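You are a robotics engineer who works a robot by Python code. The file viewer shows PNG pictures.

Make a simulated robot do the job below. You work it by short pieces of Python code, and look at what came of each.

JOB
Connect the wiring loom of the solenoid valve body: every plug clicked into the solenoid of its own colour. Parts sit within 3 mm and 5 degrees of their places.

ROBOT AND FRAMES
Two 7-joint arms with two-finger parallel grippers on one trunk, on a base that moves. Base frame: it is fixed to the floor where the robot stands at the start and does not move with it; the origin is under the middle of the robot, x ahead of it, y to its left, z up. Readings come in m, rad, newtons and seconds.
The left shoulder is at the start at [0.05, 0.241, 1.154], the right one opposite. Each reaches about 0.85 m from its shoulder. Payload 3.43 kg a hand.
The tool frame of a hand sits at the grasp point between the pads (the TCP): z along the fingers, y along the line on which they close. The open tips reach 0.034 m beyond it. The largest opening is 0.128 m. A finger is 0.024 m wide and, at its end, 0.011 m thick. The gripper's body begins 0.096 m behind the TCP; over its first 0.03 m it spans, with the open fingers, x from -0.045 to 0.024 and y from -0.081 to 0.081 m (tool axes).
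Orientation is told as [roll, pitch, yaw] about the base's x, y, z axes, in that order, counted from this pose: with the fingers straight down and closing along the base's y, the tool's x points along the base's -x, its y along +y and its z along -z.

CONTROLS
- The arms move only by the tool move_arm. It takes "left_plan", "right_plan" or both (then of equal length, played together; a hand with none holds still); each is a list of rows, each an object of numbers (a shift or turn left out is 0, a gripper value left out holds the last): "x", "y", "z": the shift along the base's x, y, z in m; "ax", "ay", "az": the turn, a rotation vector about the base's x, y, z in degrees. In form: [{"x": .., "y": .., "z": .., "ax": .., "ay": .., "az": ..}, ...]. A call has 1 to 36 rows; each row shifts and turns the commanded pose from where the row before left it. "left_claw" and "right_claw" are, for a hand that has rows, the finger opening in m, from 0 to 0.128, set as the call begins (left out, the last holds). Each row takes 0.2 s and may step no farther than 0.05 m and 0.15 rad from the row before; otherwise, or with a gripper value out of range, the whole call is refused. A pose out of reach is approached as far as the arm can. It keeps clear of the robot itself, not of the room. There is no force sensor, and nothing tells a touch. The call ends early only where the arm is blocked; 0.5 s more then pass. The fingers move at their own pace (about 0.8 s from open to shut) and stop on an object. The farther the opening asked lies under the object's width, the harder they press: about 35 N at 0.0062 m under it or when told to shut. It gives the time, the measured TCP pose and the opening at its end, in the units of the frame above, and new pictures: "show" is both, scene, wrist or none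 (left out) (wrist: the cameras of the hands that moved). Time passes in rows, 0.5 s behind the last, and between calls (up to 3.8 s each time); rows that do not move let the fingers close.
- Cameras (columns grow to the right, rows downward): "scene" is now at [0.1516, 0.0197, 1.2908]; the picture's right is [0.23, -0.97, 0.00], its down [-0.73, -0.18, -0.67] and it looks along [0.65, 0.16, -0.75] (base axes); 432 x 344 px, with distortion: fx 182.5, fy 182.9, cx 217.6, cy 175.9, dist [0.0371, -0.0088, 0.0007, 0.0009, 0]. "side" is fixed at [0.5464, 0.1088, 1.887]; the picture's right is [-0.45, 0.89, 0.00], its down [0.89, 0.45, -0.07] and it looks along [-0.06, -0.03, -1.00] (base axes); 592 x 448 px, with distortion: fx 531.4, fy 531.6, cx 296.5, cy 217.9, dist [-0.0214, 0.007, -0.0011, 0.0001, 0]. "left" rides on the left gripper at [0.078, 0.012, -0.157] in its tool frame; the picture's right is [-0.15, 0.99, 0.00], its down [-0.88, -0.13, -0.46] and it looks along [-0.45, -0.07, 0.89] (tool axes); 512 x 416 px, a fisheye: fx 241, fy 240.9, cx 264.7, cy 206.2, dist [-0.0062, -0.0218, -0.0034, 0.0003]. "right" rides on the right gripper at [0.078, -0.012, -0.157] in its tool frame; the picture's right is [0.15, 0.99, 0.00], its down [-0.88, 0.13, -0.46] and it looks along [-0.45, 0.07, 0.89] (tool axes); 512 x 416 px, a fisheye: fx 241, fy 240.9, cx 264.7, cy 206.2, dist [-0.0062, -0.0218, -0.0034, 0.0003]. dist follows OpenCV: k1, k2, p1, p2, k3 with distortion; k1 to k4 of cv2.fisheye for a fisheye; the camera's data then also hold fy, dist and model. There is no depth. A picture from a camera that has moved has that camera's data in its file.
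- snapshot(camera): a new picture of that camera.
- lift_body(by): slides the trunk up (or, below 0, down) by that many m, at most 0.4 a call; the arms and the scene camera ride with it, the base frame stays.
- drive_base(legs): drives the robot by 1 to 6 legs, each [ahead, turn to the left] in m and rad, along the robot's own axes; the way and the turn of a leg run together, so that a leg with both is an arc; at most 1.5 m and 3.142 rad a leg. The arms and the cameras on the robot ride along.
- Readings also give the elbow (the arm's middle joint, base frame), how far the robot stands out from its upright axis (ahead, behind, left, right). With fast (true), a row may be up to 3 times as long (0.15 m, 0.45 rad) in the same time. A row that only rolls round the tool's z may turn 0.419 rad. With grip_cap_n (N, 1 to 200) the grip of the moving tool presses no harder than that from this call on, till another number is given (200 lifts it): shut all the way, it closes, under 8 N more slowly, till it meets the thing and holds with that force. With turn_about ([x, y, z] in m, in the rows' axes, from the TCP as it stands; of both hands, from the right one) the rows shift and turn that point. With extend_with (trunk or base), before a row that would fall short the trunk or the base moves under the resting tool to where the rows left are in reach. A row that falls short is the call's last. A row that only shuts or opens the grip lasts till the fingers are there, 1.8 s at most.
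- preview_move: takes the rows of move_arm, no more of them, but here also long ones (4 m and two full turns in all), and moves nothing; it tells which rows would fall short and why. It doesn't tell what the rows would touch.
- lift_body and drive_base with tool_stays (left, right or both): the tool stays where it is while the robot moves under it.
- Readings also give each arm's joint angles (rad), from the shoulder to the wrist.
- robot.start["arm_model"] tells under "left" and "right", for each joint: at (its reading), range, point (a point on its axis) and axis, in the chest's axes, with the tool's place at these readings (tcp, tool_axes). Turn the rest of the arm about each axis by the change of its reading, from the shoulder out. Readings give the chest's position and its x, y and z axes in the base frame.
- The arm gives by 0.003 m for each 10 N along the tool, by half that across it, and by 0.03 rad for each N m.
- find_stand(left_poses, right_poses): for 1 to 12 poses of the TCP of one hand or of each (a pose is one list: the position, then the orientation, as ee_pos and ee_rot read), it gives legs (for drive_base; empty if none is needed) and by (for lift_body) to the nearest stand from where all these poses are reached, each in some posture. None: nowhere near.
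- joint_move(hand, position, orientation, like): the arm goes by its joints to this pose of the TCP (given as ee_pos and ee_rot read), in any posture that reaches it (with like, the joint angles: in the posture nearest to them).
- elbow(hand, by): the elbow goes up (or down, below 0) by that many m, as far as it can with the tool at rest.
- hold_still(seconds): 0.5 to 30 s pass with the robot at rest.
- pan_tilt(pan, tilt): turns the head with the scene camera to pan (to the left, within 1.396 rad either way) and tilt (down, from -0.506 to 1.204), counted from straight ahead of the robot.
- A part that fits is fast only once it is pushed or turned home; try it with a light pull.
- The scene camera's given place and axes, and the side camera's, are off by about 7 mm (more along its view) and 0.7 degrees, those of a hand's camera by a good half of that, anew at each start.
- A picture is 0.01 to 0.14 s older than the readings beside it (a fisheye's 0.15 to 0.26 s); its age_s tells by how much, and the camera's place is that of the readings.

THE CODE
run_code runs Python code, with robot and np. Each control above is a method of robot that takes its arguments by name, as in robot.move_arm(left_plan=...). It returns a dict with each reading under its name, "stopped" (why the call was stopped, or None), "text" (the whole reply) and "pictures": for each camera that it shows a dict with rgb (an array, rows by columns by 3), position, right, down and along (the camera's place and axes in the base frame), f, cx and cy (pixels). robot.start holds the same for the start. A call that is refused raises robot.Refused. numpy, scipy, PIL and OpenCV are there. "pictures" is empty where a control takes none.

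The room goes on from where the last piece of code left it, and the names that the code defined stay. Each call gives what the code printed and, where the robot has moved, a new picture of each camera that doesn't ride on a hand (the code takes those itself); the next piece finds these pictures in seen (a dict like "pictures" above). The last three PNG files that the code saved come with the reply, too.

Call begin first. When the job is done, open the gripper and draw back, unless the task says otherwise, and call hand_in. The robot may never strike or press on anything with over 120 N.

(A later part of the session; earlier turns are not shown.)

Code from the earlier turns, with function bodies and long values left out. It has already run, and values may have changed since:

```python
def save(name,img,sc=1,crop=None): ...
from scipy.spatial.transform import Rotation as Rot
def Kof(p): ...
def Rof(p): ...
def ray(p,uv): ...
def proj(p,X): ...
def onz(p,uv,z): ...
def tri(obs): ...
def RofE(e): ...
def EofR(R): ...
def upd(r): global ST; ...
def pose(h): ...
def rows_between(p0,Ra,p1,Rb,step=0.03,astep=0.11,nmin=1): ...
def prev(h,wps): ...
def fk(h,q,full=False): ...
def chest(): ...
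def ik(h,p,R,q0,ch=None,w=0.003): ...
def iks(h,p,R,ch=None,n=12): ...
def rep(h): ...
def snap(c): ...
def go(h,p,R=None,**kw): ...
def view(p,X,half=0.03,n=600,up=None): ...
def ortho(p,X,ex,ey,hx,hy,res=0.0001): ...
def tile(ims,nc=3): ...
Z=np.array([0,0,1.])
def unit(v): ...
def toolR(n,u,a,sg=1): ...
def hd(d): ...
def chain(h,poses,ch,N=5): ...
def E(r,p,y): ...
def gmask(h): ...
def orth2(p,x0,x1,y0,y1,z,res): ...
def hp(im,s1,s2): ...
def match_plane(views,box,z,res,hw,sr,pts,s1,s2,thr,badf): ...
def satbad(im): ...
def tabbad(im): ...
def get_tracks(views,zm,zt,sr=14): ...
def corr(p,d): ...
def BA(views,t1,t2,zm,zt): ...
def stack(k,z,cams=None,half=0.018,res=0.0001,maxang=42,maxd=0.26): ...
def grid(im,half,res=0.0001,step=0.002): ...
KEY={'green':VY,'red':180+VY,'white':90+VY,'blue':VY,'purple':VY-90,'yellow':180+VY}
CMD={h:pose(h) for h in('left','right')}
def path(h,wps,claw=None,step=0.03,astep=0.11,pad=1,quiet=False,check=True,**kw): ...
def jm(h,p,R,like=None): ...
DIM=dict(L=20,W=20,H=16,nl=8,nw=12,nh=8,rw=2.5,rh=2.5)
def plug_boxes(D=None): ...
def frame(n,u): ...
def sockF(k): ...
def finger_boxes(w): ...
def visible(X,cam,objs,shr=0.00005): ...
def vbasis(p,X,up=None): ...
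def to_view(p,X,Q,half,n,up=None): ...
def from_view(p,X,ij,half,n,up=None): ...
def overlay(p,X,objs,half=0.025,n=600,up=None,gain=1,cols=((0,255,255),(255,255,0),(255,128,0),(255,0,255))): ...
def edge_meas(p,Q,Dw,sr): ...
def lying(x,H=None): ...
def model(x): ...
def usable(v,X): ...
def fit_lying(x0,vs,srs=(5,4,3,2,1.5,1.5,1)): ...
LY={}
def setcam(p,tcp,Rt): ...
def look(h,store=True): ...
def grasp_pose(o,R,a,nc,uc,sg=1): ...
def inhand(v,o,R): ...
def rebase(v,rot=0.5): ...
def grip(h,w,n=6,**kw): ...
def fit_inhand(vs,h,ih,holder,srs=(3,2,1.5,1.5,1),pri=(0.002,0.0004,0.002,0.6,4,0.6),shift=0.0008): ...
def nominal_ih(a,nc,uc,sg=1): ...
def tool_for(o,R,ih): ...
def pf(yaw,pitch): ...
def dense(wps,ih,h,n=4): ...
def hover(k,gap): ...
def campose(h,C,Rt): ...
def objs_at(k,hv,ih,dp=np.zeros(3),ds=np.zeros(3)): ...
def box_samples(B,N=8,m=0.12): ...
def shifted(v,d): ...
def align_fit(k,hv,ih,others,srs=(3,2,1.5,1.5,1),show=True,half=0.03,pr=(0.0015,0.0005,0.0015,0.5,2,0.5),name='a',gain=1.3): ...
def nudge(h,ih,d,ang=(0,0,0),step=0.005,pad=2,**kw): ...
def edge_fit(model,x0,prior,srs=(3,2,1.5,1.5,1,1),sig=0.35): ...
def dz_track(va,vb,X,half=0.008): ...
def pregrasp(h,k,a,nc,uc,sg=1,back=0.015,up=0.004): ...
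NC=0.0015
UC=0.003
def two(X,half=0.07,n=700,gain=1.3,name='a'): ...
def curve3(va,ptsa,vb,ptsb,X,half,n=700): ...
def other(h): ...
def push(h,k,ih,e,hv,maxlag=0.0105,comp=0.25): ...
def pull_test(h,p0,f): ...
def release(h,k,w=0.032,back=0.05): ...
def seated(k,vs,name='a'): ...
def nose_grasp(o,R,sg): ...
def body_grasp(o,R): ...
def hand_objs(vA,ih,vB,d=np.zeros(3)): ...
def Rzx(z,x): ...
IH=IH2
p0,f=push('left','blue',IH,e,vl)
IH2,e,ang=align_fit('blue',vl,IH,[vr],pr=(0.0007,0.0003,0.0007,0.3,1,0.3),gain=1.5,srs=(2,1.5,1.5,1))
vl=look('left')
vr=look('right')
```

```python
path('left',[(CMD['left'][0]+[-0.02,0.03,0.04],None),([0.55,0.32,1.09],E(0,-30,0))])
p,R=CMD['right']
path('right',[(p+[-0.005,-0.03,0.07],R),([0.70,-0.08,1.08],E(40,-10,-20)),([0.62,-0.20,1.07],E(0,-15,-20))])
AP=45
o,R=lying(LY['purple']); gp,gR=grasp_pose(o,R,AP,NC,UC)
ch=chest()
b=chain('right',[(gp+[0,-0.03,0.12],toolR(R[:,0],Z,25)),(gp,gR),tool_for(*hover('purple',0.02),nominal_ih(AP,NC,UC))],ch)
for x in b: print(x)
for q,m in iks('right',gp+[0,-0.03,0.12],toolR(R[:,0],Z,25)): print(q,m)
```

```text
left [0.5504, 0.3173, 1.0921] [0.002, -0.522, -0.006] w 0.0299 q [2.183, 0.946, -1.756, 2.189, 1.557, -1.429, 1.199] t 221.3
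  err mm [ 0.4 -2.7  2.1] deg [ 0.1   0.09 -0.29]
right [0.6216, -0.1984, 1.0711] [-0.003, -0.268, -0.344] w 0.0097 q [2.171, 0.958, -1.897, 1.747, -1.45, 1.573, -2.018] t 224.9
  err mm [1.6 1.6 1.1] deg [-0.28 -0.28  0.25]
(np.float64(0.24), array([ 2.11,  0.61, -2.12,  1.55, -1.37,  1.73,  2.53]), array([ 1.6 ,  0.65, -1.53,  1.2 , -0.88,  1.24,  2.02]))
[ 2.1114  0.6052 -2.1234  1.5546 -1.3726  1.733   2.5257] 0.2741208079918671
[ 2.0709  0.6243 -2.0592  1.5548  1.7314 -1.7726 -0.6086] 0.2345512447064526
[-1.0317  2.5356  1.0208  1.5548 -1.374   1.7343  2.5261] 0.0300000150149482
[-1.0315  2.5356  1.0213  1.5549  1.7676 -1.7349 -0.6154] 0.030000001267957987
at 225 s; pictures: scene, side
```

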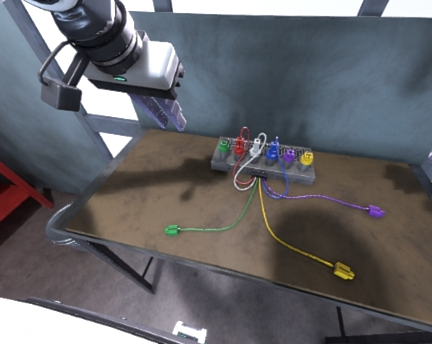

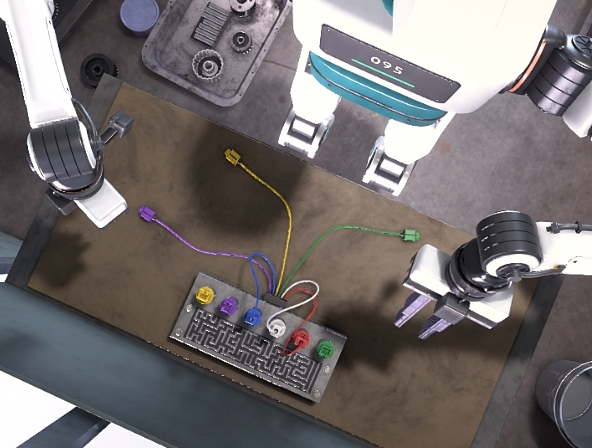

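```python
pc=np.array([0.61,-0.21,1.03])
path('right',[(pc,E(0,0,-100)),(pc,E(0,0,-190))],claw=0.04,astep=0.14)
path('right',[(pc,E(0,0,-277)),(gp+[0,-0.03,0.12],toolR(R[:,0],Z,25))],astep=0.14)
path('right',[(gp-0.01*gR[:,2]+[0,0,0.035],gR)])
v=pregrasp('right','purple',AP,NC,UC,back=0.01,up=0.008)
```

```text
right [0.6109, -0.2085, 1.0307] [0.007, 0.001, 2.966] w 0.0396 q [2.175, 0.895, -2.079, 1.557, -1.211, 1.566, 0.778] t 230.1
  err mm [0.9 1.5 0.7] deg [-0.4   0.01 -0.06]
right [0.6126, -0.1864, 1.017] [0.004, 0.437, 1.444] w 0.0396 q [2.182, 0.548, -2.251, 1.536, -1.292, 1.653, 2.494] t 233.5
  err mm [2.8 0.4 0.6] deg [-0.01  0.21  0.06]
right [0.6124, -0.1509, 0.9402] [0.007, 0.789, 1.448] w 0.0396 q [1.962, 0.204, -2.367, 1.398, -1.358, 1.707, 2.681] t 234.8
  err mm [ 1.6 -1.1  1.8] deg [-0.17  0.31  0.11]
right [0.6122, -0.1498, 0.9129] [0.006, 0.785, 1.449] w 0.0396 q [1.906, 0.192, -2.381, 1.382, -1.379, 1.67, 2.704] t 235.9
  err mm [ 1.4 -0.   1.5] deg [0.05 0.24 0.2 ]
[  0.6079  -0.1796 -97.1264] tcp-cmd [ 0.7017 -0.76    0.6589] tip centre in plug frame mm [-5.2445 -0.1934 18.76  ]
at 236 s; pictures: scene, side, a.png
```

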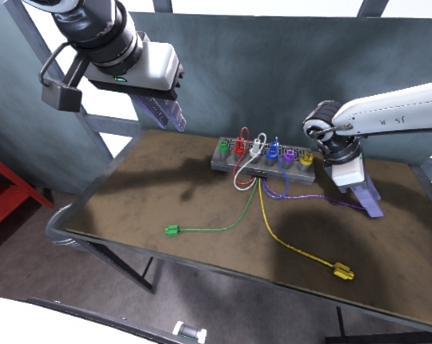

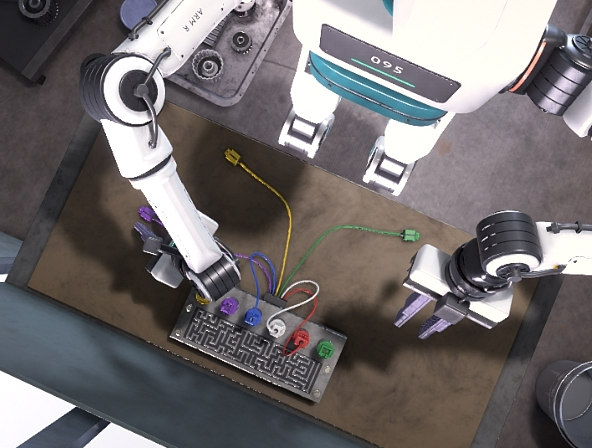

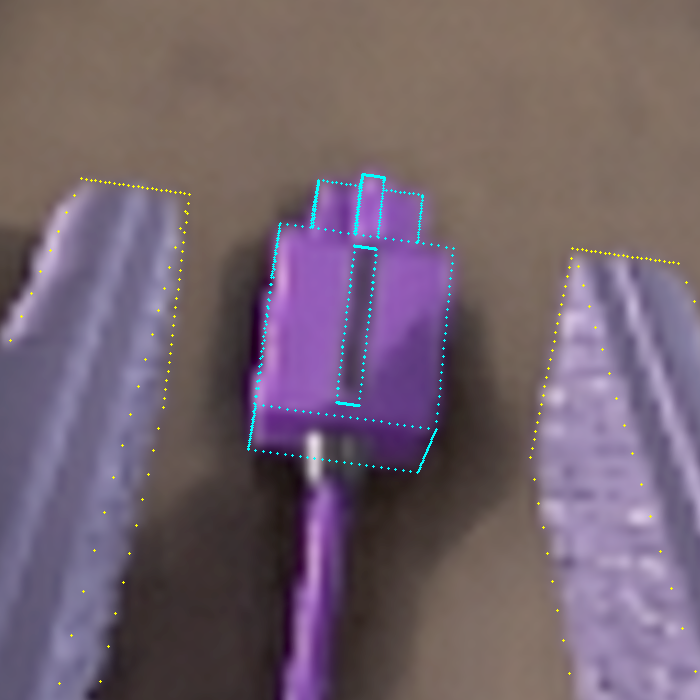

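```python
CMD['right']=(CMD['right'][0]+[0.001,-0.0003,0.001],CMD['right'][1])
v=pregrasp('right','purple',AP,0.0012,0.0028,back=0,up=0)
```

```text
right [0.6104, -0.1559, 0.8957] [0.006, 0.785, 1.449] w 0.0396 q [1.854, 0.223, -2.349, 1.382, -1.438, 1.677, 2.719] t 236.8
  err mm [-0.3  1.  -0.5] deg [ 0.05  0.24 -0.1 ]
[  0.6079  -0.1794 -96.829 ] tcp-cmd [-0.0541  0.6587  0.0652] tip centre in plug frame mm [ 0.7951 -0.3056  2.8698]
at 237 s; pictures: scene, side, a.png
```

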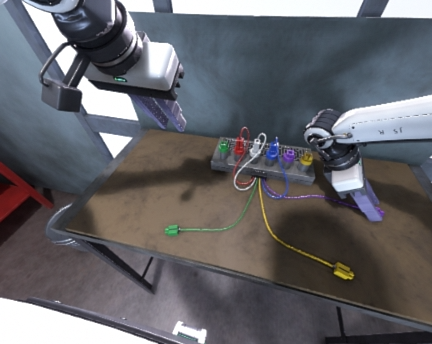

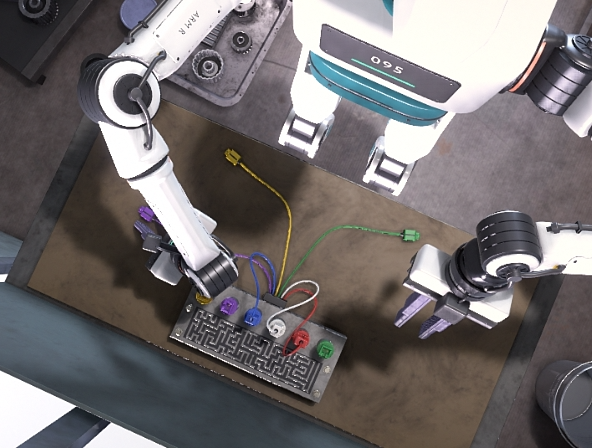

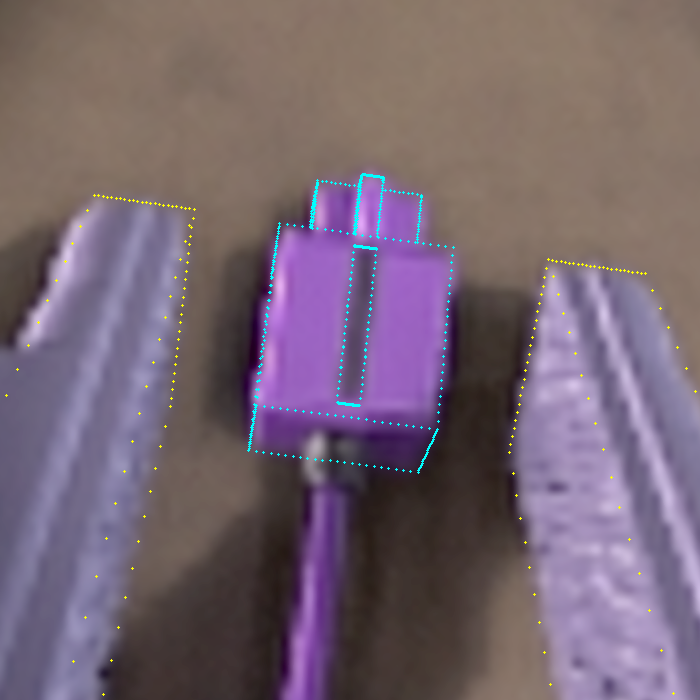

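```python
go('right',CMD['right'][0]+[0,-0.0006,-0.0004],None,quiet=True)
grip('right',0.0,n=7)
go('right',CMD['right'][0]+[0,0.003,0.02],None,step=0.012,pad=2)
v=look('right'); IH,ims=fit_inhand([v],'right',nominal_ih(AP,0.0013,0.0026),[v],pri=(0.001,0.0005,0.001,0.4,0.5,0.4))
path('right',dense([([0.605,-0.115,0.965],pf(-95,38)),([0.61,-0.04,1.01],pf(-90,85))],IH,'right'),step=0.02,astep=0.1)
path('right',dense([([0.655,0.025,1.005],pf(KEY['purple'],90))],IH,'right',n=3),step=0.015,astep=0.1)
vr=look('right');save('a',vr,2)
```

```text
right width 0.0178
right [0.6099, -0.154, 0.9154] [0.006, 0.784, 1.449] w 0.0178 q [1.892, 0.23, -2.334, 1.398, -1.421, 1.705, 2.709] t 240.2
  err mm [-0.8  0.5 -0.4] deg [ 0.11  0.23 -0.09]
d mm [ 0.59 -0.27  0.68] deg [ 0.27 -0.01 -0.16] sd [0.36 0.11 0.87] [0.34 0.49 0.37] shift [0. 0. 0.]
right [0.6106, -0.0631, 1.0371] [0.006, -0.698, 1.571] w 0.0178 q [1.862, 0.981, -1.773, 1.597, -0.822, 1.21, 2.112] t 244.9
  err mm [0.7 1.4 1.2] deg [ 0.01 -0.05  0.18]
right [0.6563, 0.0008, 1.0294] [0.001, -0.786, 1.621] w 0.0178 q [1.756, 0.754, -1.738, 1.36, -0.73, 1.164, 1.998] t 246.6
  err mm [0.1 2.5 0.8] deg [ 0.06 -0.26  0.04]
at 247 s; pictures: scene, side, a.png
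```

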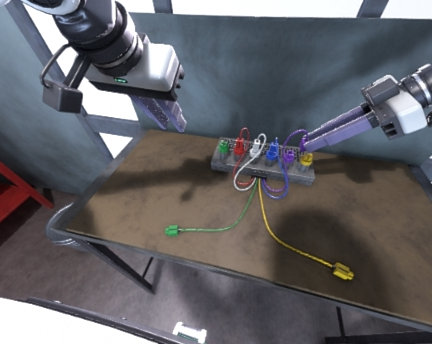

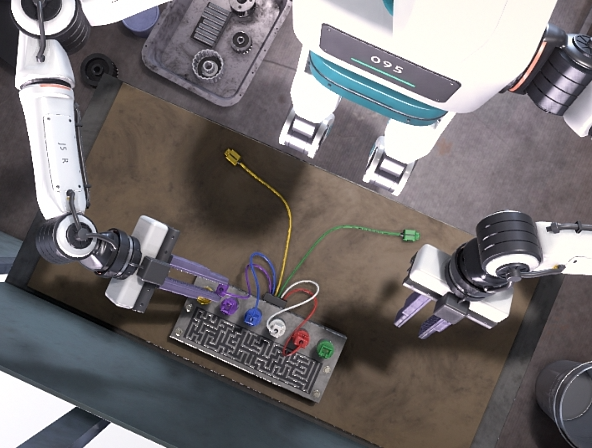

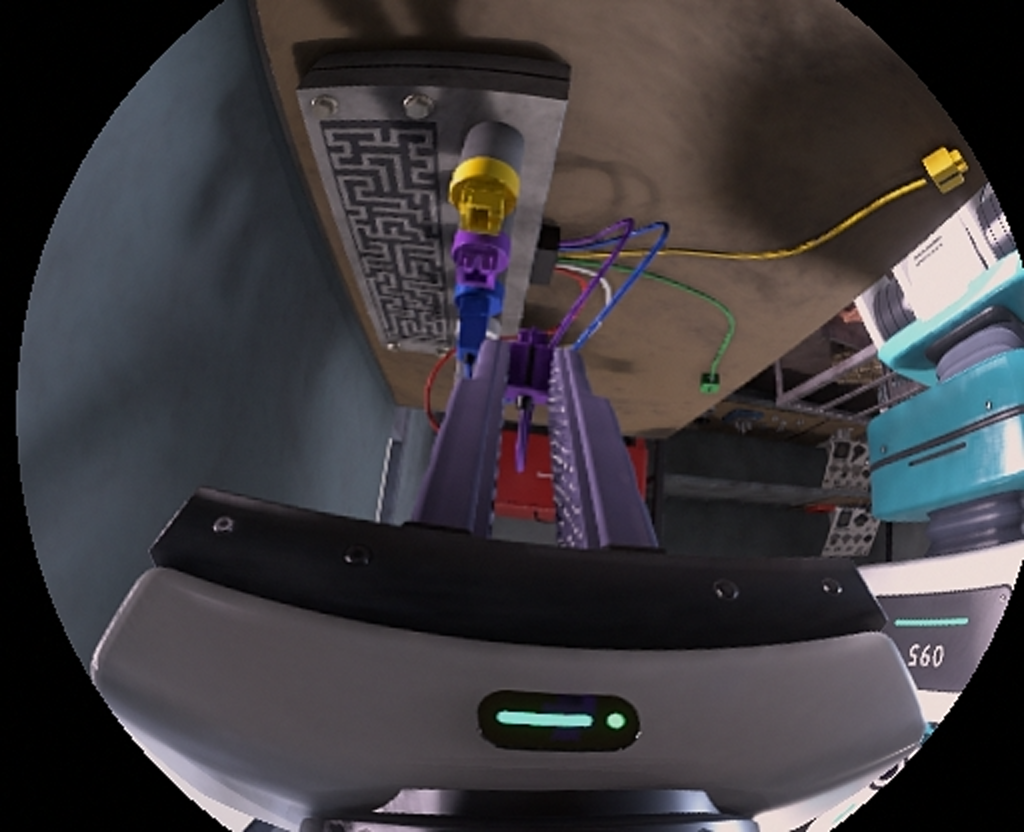

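```python
path('right',dense([hover('purple',0.028),hover('purple',0.010)],IH,'right',n=2),step=0.012,pad=2)
op,oR=campose('left',[0.525,0.085,1.005],E(0,-76,5)); print(op)
path('left',[([0.64,0.25,1.10],E(0,-70,0)),(op+[-0.02,0.02,0.05],oR),(op,oR)],claw=0.01,pad=2)
vl=look('left');vr=look('right'); save('b',np.hstack([vl['rgb'],vr['rgb']]),1.4)
IH2,e,ang=align_fit('purple',vr,IH,[vl],pr=(0.001,0.0003,0.001,0.4,0.7,0.4),gain=1.4,srs=(2.5,2,1.5,1.5,1))
```

```text
right [0.6869, 0.0203, 1.0024] [0.001, -0.786, 1.621] w 0.0178 q [1.688, 0.632, -1.731, 1.19, -0.726, 1.166, 1.934] t 248.3
  err mm [ 0.8  2.  -0.1] deg [ 0.06 -0.26  0.04]
[0.6956 0.0882 1.0448]
left [0.6964, 0.0859, 1.0452] [0.005, -1.326, 0.084] w 0.0097 q [1.772, 0.035, -1.934, 1.73, 0.421, -1.58, 1.962] t 251.7
  err mm [ 0.8 -2.3  0.4] deg [0.07 0.03 0.09]
ih d [-0.05  0.06  0.55] [0.09 0.22 0.26] cam shifts [-0.1 -0.1  1.1  0.5 -0.3  0.3]
nose tip - rim centre (base mm) [ 0.04  1.32 10.75] tilt deg [-0.17 -0.08 -0.15]
at 252 s; pictures: scene, side, b.png, a.png
```

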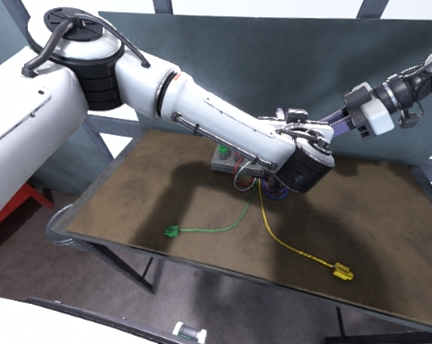

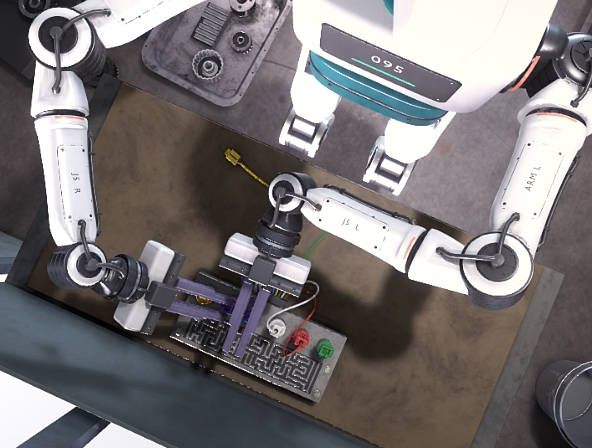

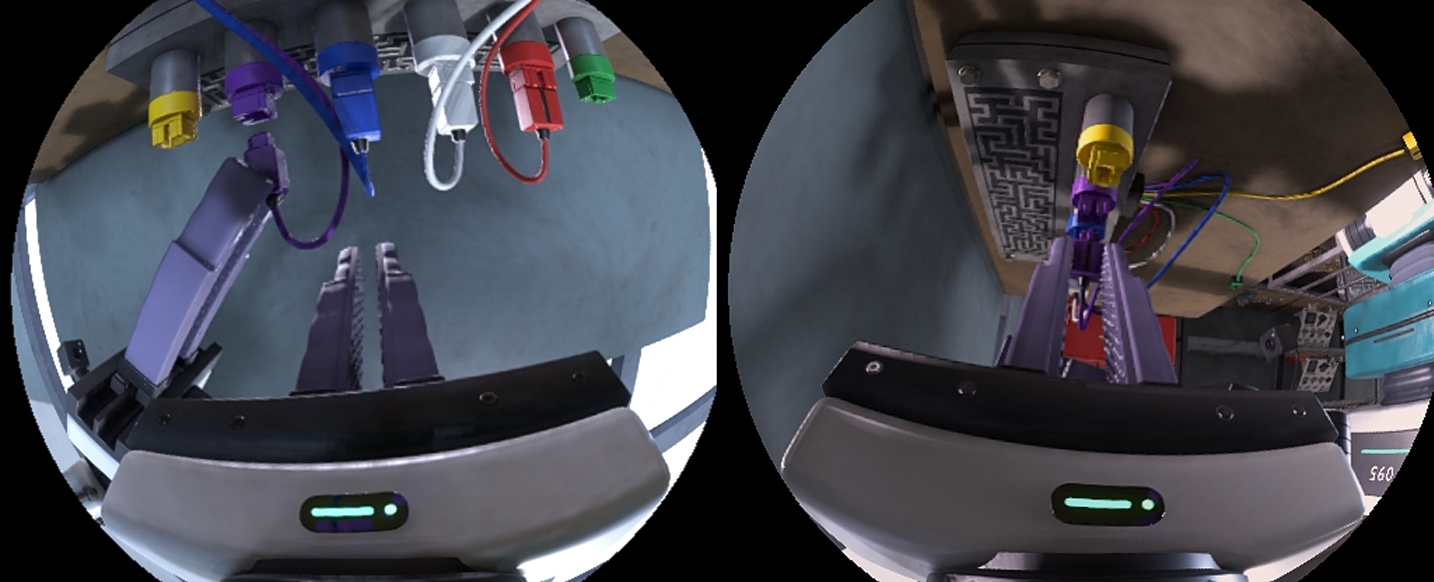

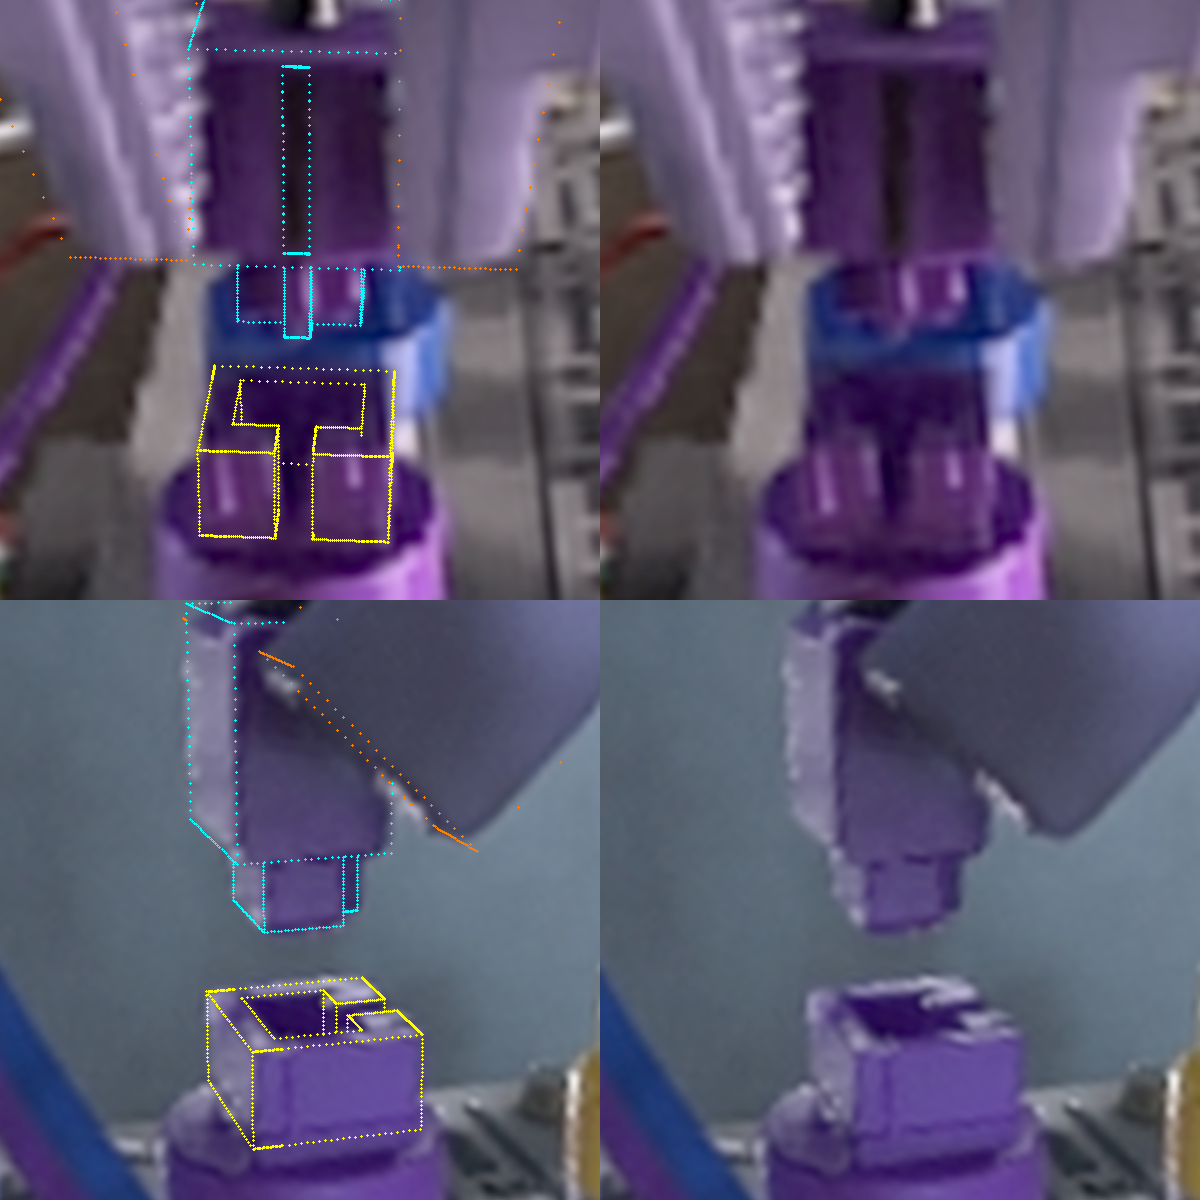

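```python
IH=IH2
nudge('right',IH,-e*[0.9,0.9,1]+[0,0,0.0022])
vl=look('left');vr=look('right')
IH2,e,ang=align_fit('purple',vr,IH,[vl],pr=(0.0005,0.0003,0.0005,0.3,0.5,0.3),gain=1.4,srs=(2,1.5,1.5,1))
```

```text
right [0.6874, 0.0196, 0.9946] [0.003, -0.786, 1.621] w 0.0178 q [1.67, 0.632, -1.733, 1.189, -0.73, 1.155, 1.92] t 252.6
  err mm [1.3 2.5 0.6] deg [ 0.06 -0.18  0.12]
ih d [0.   0.01 0.09] [0.12 0.41 0.16] cam shifts [-0.5 -1.1  0.6  0.2 -0.   0.6]
nose tip - rim centre (base mm) [0.6  0.38 1.79] tilt deg [-0.62 -0.07 -0.39]
at 253 s; pictures: scene, side, a.png
```

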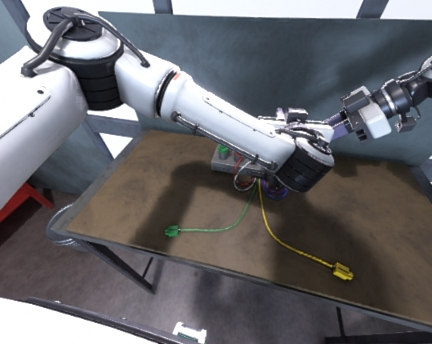

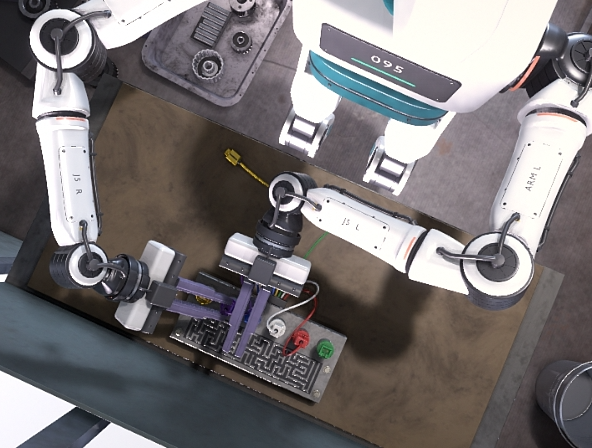

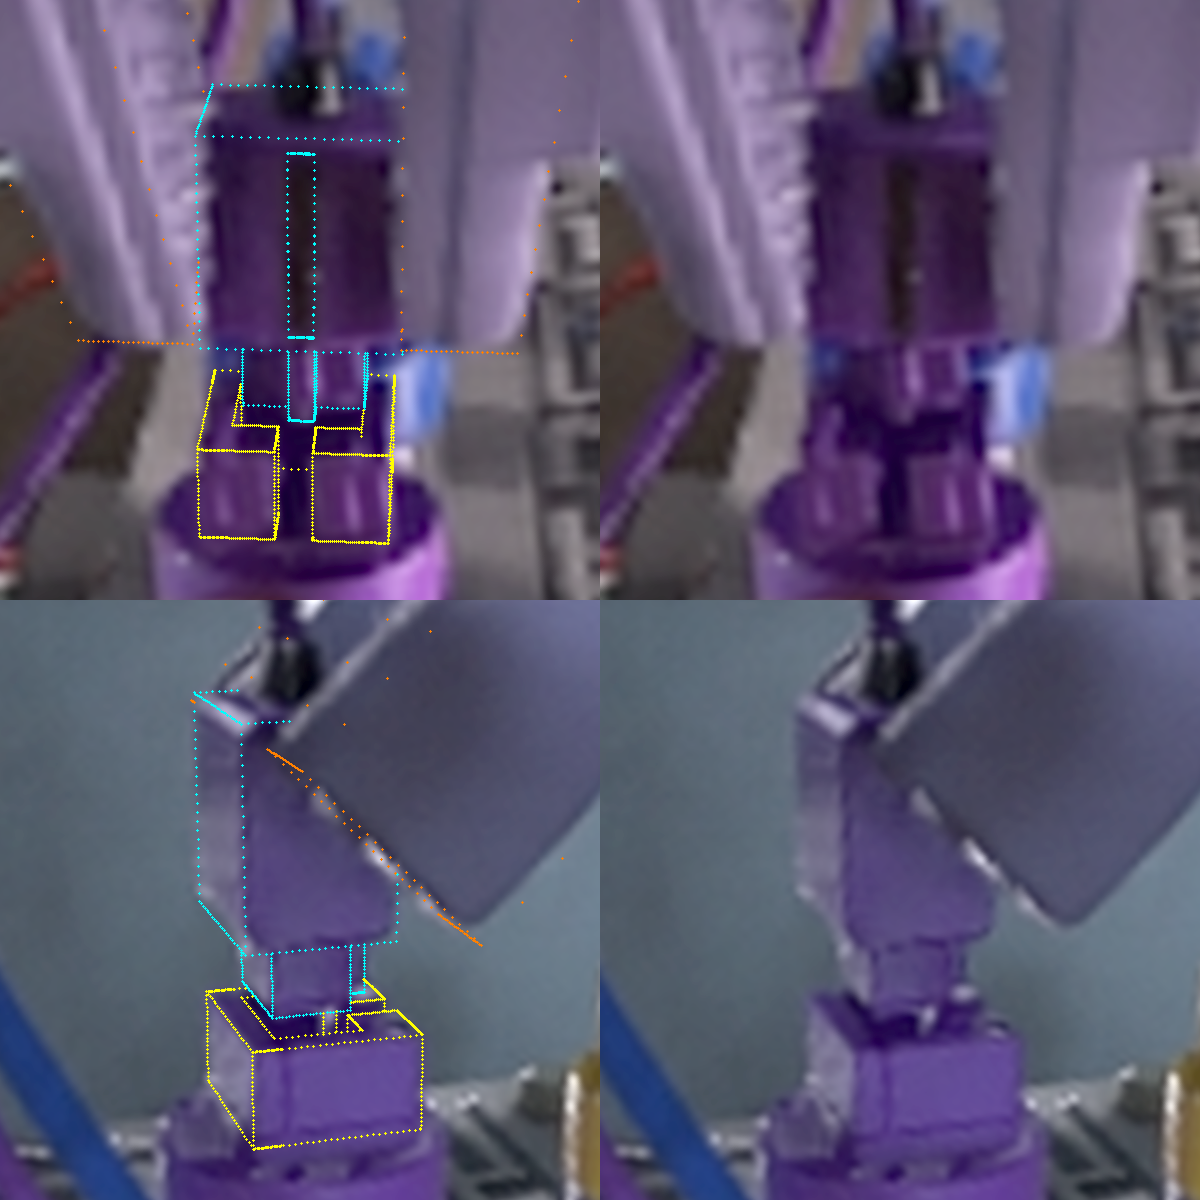

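```python
IH=IH2
p0,f=push('right','purple',IH,e*[1.2,1.2,1],vr)
vl=look('left');vr=look('right')
IH2,e,ang=align_fit('purple',vr,IH,[vl],pr=(0.0007,0.0003,0.0007,0.3,1,0.3),gain=1.4,srs=(2,1.5,1.5,1))
```

```text
cmd 3.0 depth 0.1 lag 1.1 [-0.9 -1.3]
cmd 6.0 depth 1.6 lag 2.6 [-1.3 -2.1]
cmd 9.0 depth 2.2 lag 5.0 [-1.4 -1.7]
cmd 12.0 depth 3.5 lag 6.7 [-1.7 -1.3]
cmd 15.0 depth 7.4 lag 5.8 [-0.6 -1.1]
cmd 18.0 depth 7.1 lag 9.1 [-1.7 -2.4]
ih d [0.15 0.02 0.55] [-0.1   0.09  0.1 ] cam shifts [ 0.4 -0.  -0.4 -0.5 -0.8  0.8]
nose tip - rim centre (base mm) [ 0.09 -0.23 -8.32] tilt deg [-0.11 -0.37 -0.49]
at 259 s; pictures: scene, side, a.png
```

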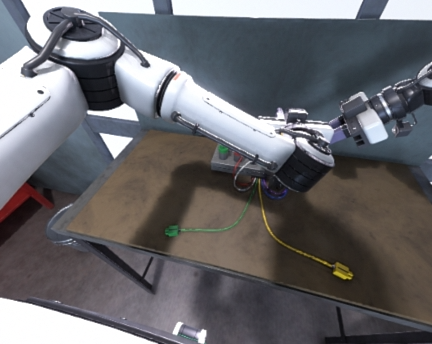

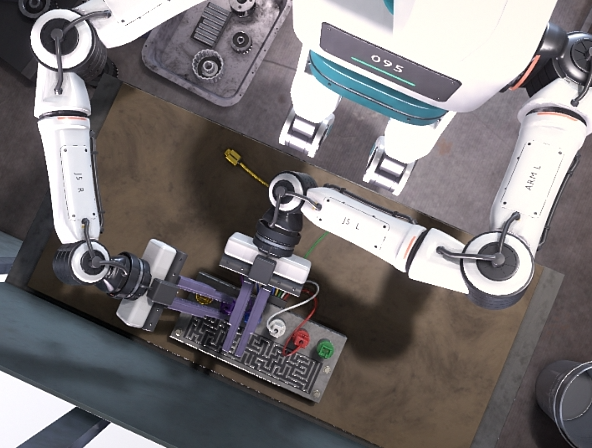

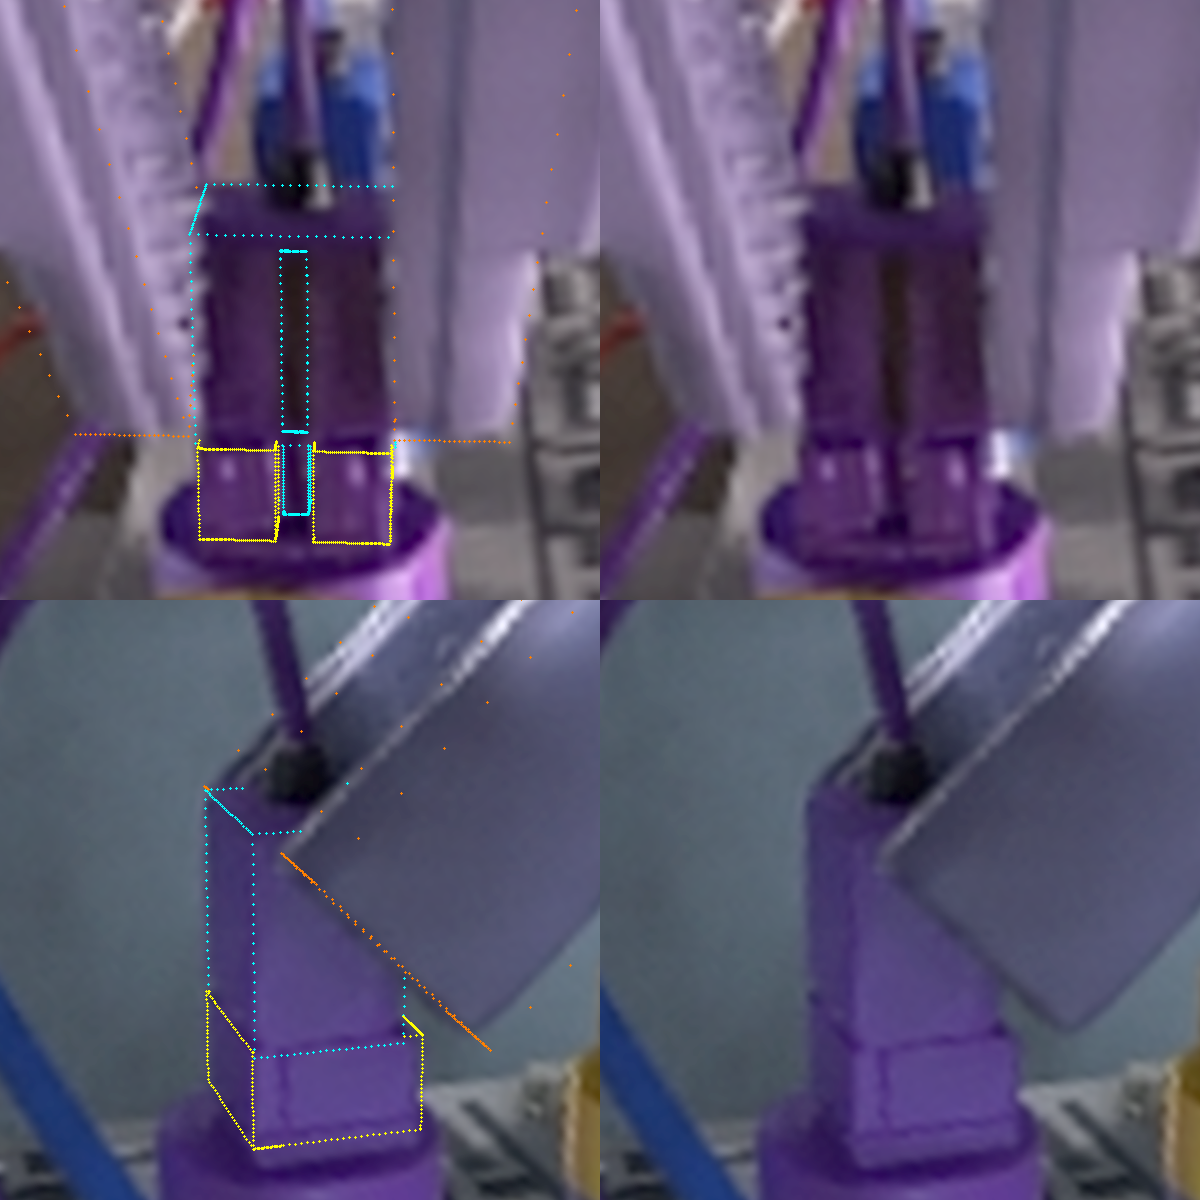

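```python
pv=pull_test('right',p0,f)
release('right','purple',w=0.034,back=0.06)
vl=look('left');vr=look('right'); seated('purple',[vl,vr])
```

```text
pull cmd 0.0 moved -0.5 [0.5 1.4]
pull cmd 4.0 moved -0.5 [0.4 1.3]
pull cmd 0.0 moved -0.3 [-0.2  0.8]
right width 0.034
right [0.6888, -0.0249, 1.0284] [0.002, -0.785, 1.623] w 0.034 q [1.719, 0.696, -1.707, 1.15, -0.716, 1.278, 1.894] t 265.9
  err mm [0.9 0.7 0.7] deg [ 0.   -0.22  0.19]
at 266 s; pictures: scene, side, a.png
```

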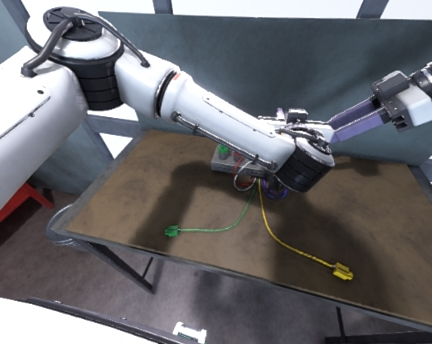

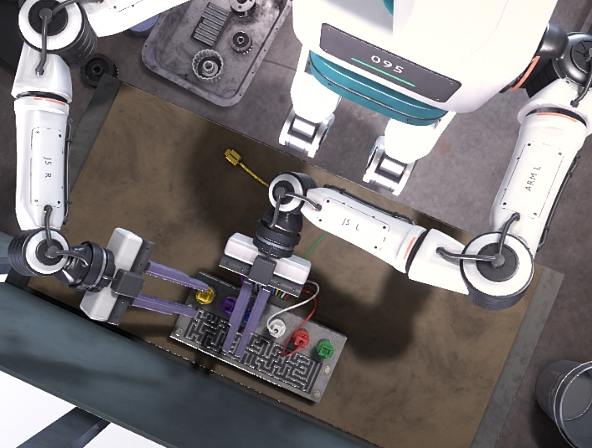

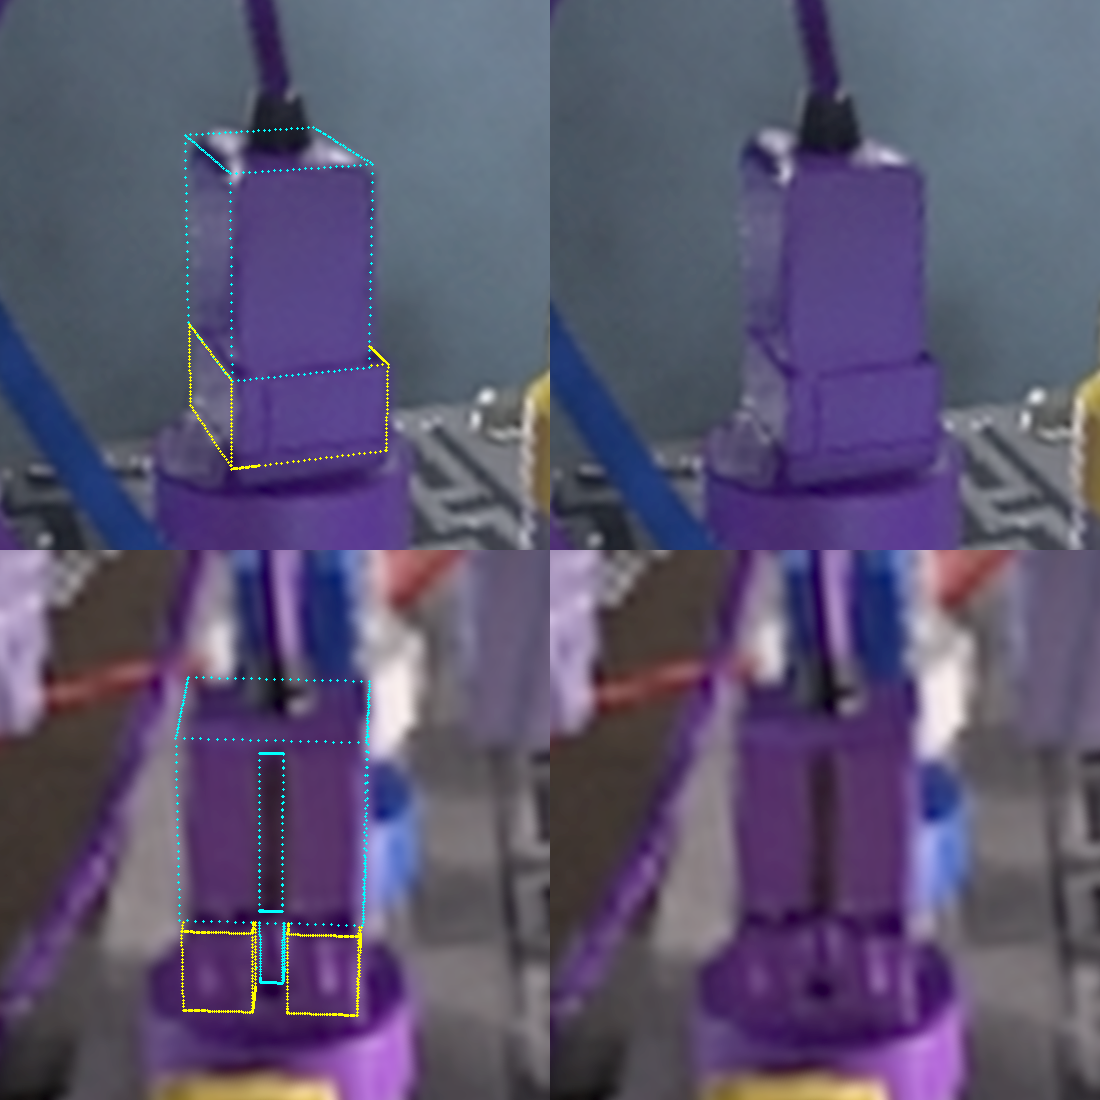

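```python
p,R=CMD['left']
path('left',[(p+[-0.03,0.03,0.05],R),([0.62,0.27,1.11],E(0,-60,0)),([0.55,0.38,1.08],E(0,-25,0))])
p,R=CMD['right']
path('right',[(p+[-0.02,-0.04,0.05],R),([0.55,-0.18,1.09],toolR(hd(-100),Z,-20))])
o,R=lying(LY['yellow']); gp,gR=grasp_pose(o,R,AP,NC,UC); ch=chest()
pj,Rj=np.array([0.52,-0.17,1.09]),toolR(R[:,0],Z,-15)
for q,m in iks('right',pj,Rj): print(q,m)
for x in chain('right',[(pj,Rj),(gp+[0,-0.02,0.1],toolR(R[:,0],Z,25)),(gp,gR),tool_for([0.55,-0.03,1.0],pf(-115,85),nominal_ih(AP,NC,UC)),tool_for(*hover('yellow',0.02),nominal_ih(AP,NC,UC))],ch): print(x)
```

```text
left [0.5493, 0.3806, 1.0807] [0.0, -0.436, 0.0] w 0.0097 q [2.114, 1.11, -1.7, 2.119, 1.604, -1.501, 0.967] t 269.5
  err mm [-0.7  0.6  0.7] deg [0.   0.02 0.  ]
right [0.5488, -0.1792, 1.0905] [0.0, -0.344, 1.398] w 0.034 q [2.192, 1.18, -1.836, 1.777, -1.044, 1.574, 2.419] t 271.8
  err mm [-1.2  0.8  0.5] deg [-0.29  0.05  0.1 ]
[-0.2951  2.1876  0.4901  1.9061 -0.7896  1.3059  2.3492] 0.37800252115736477
[ 2.1167  1.2015 -1.6863  1.9065 -1.1066  1.6525  2.5966] 0.3546194266296938
[ 2.0033  1.2035 -1.5493  1.9064  2.0085 -1.6912 -0.5265] 0.31595543944242777
[ 2.7128 -0.3665  2.4427  1.9055 -2.3232 -1.3312 -2.2206] 0.03492624132799621
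at 272 s; pictures: scene, side
```

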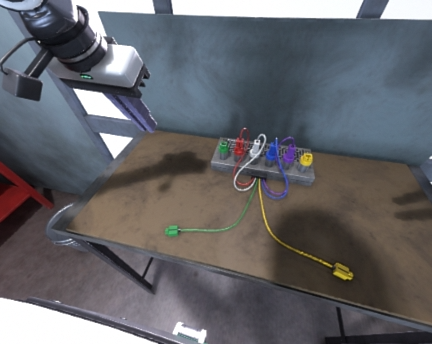

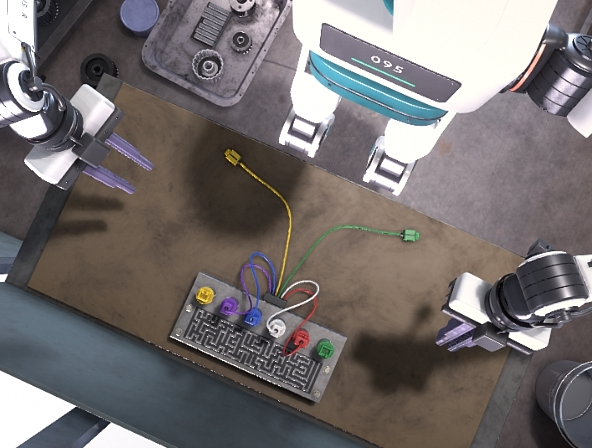

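```python
def trace(h,q,poses,N=4):
    for (p0_,Ra),(p1,Rb) in zip(poses[:-1],poses[1:]):
        rv=Rot.from_matrix(Rb@Ra.T).as_rotvec()
        for t in np.arange(1,N+1)/N:
            q,e,m=ik(h,p0_+(p1-p0_)*t,Rot.from_rotvec(rv*t).as_matrix()@Ra,q); print(q.round(2),round(e,4),round(m,2))
        print()
ihn=nominal_ih(AP,NC,UC)
trace('right',np.array([2.0,1.2,-1.55,1.9,2.0,-1.69,-0.53]),[(pj,Rj),(gp,gR),tool_for([0.49,-0.05,0.96],pf(-135,35),ihn),tool_for([0.58,-0.02,1.0],pf(-165,80),ihn),tool_for(*hover('yellow',0.02),ihn)])
```

```text
[ 2.06  1.04 -1.74  2.04  1.91 -1.69 -0.31] 0.0 0.32
[ 2.07  0.77 -1.92  2.09  1.86 -1.67 -0.09] 0.0 0.34
[ 2.01  0.43 -2.07  2.02  1.88 -1.66  0.1 ] 0.0 0.35
[ 1.85  0.12 -2.16  1.83  1.92 -1.73  0.22] 0.0 0.27

[ 1.92  0.25 -2.1   1.87  1.95 -1.69  0.28] 0.0 0.31
[ 1.96  0.39 -2.02  1.89  1.96 -1.66  0.34] 0.0 0.34
[ 1.98  0.52 -1.93  1.91  1.96 -1.64  0.41] 0.0 0.37
[ 1.98  0.64 -1.83  1.93  1.96 -1.61  0.49] 0.0 0.4

[ 1.96  0.73 -1.74  2.03  1.83 -1.54  0.65] 0.0 0.47
[ 1.93  0.81 -1.67  2.13  1.67 -1.47  0.83] 0.0 0.38
[ 1.88  0.86 -1.62  2.24  1.47 -1.41  1.04] 0.0 0.28
[ 1.83  0.88 -1.59  2.33  1.23 -1.39  1.27] 0.0001 0.19

[ 1.8   0.83 -1.61  2.27  1.14 -1.39  1.33] 0.0 0.24
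[ 1.77  0.78 -1.62  2.2   1.05 -1.39  1.37] 0.0 0.31
[ 1.73  0.72 -1.63  2.13  0.97 -1.4   1.42] 0.0 0.38
[ 1.69  0.67 -1.63  2.05  0.88 -1.41  1.45] 0.0 0.46
at 272 s; pictures: none, as the robot has not moved
```

```python
jm('right',[0.52,-0.20,1.10],Rj,[2.0,1.2,-1.55,1.9,2.0,-1.69,-0.53])
v=look('right'); print((v['tcp']-CMD['right'][0])*1e3)
path('right',[(gp+[0.01,-0.02,0.1],toolR(R[:,0],Z,25)),(gp-0.01*gR[:,2]+[0,0,0.03],gR)],claw=0.04)
v=pregrasp('right','yellow',AP,NC,UC,back=0.01,up=0.008)
```

```text
right [0.5189, -0.1997, 1.1002] [0.0, -0.262, 1.357] w 0.034 q [1.962, 1.237, -1.45, 1.843, 2.005, -1.791, -0.593] t 277.1
[-1.1552 -0.2883  0.2014]
right [0.4423, -0.0536, 0.9326] [-0.003, 0.784, 1.35] w 0.0401 q [1.899, 0.141, -2.082, 1.843, 1.97, -1.819, 0.22] t 279.7
  err mm [ 0.4 -0.4 -0.8] deg [ 0.05 -0.14 -0.2 ]
right [0.4419, -0.0543, 0.9111] [-0.004, 0.782, 1.351] w 0.0401 q [1.862, 0.124, -2.122, 1.831, 1.937, -1.775, 0.225] t 280.7
  err mm [-0.  -1.1 -0.3] deg [ 0.16 -0.2  -0.1 ]
[   0.4354   -0.0823 -104.2647] tcp-cmd [ 0.0606 -1.2953 -0.6727] tip centre in plug frame mm [-4.6995  0.3775 17.329 ]
at 281 s; pictures: scene, side, a.png
```

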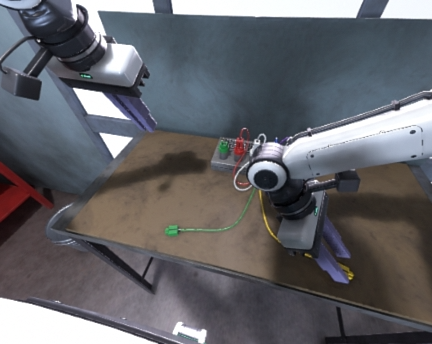

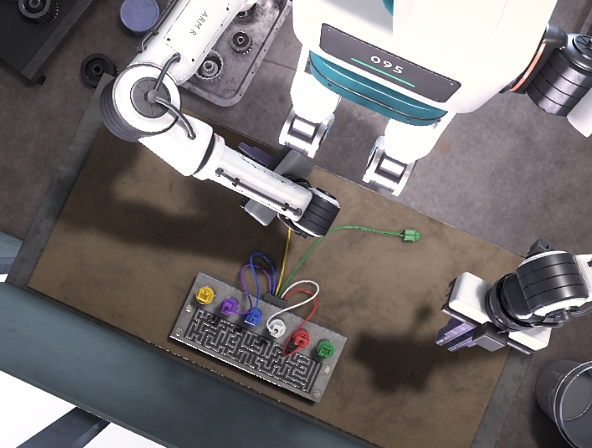

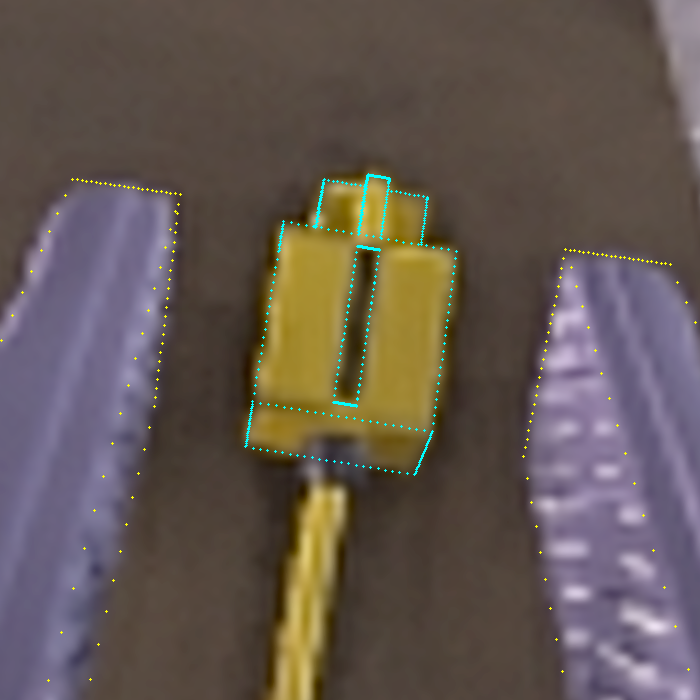

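```python
CMD['right']=(CMD['right'][0]+[0,-0.0006,-0.0004],CMD['right'][1])
v=pregrasp('right','yellow',AP,0.0016,0.0026,back=0,up=0)
```

```text
right [0.4404, -0.061, 0.8972] [-0.005, 0.78, 1.318] w 0.0401 q [1.833, 0.138, -2.147, 1.822, 1.922, -1.754, 0.243] t 281.6
  err mm [-0.5 -0.4  1.2] deg [ 0.25 -0.27 -0.02]
[   0.4354   -0.0828 -103.4325] tcp-cmd [-0.2636 -0.486   0.6281] tip centre in plug frame mm [ 1.6167 -0.2934  3.1286]
at 282 s; pictures: scene, side, a.png
```

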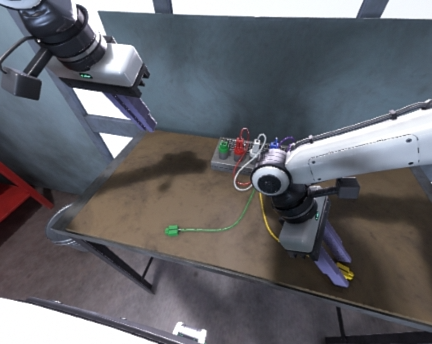

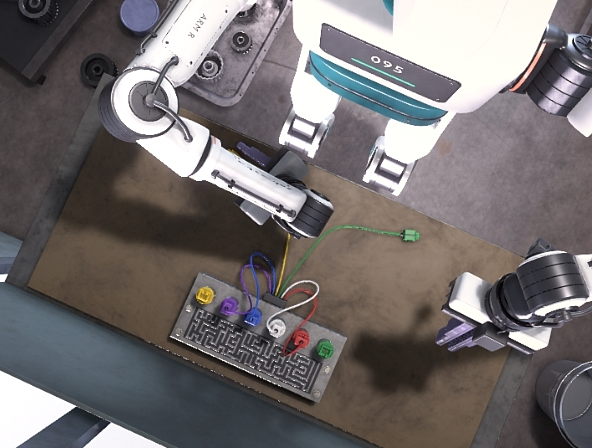

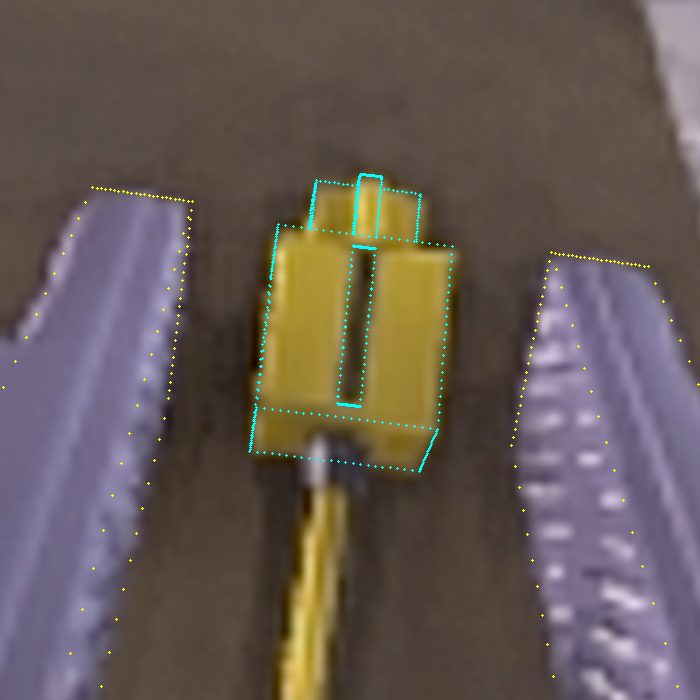

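```python
go('right',CMD['right'][0]+[0,0,-0.0005],None,quiet=True)
grip('right',0.0,n=7)
go('right',CMD['right'][0]+[0.002,0.003,0.02],None,step=0.012,pad=2)
v=look('right'); IH,ims=fit_inhand([v],'right',nominal_ih(AP-0.2,0.0016,0.0026),[v],pri=(0.001,0.0005,0.001,0.4,0.5,0.4))
path('right',dense([([0.49,-0.06,0.95],pf(-120,35)),([0.57,-0.035,0.99],pf(-135,80))],IH,'right'),step=0.02,astep=0.1)
path('right',dense([([0.635,-0.008,0.98],pf(-142,90))],IH,'right',n=3),step=0.015,astep=0.1,pad=2)
vr=look('right');save('a',vr,2)
```

```text
right width 0.0179
right [0.444, -0.0569, 0.9159] [-0.004, 0.78, 1.318] w 0.0179 q [1.866, 0.145, -2.114, 1.822, 1.953, -1.791, 0.232] t 285.1
  err mm [1.1 0.7 0.4] deg [ 0.26 -0.23 -0.06]
d mm [-0.01 -0.23  0.05] deg [ 0.24  0.07 -0.08] sd [0.34 0.1  0.8 ] [0.34 0.47 0.35] shift [0. 0. 0.]
right [0.5542, -0.0519, 1.0161] [0.005, -0.618, 0.785] w 0.0179 q [2.021, 1.154, -1.866, 2.264, 1.557, -0.97, 0.408] t 289.8
  err mm [ 0.2 -1.  -0.6] deg [ 0.09 -0.1   0.07]
right [0.614, -0.0242, 1.0032] [0.001, -0.792, 0.66] w 0.0179 q [1.915, 1.047, -1.908, 2.196, 1.19, -0.777, 0.73] t 291.6
  err mm [0.2 0.2 0.9] deg [-0.08 -0.2  -0.26]
at 292 s; pictures: scene, side, a.png
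```

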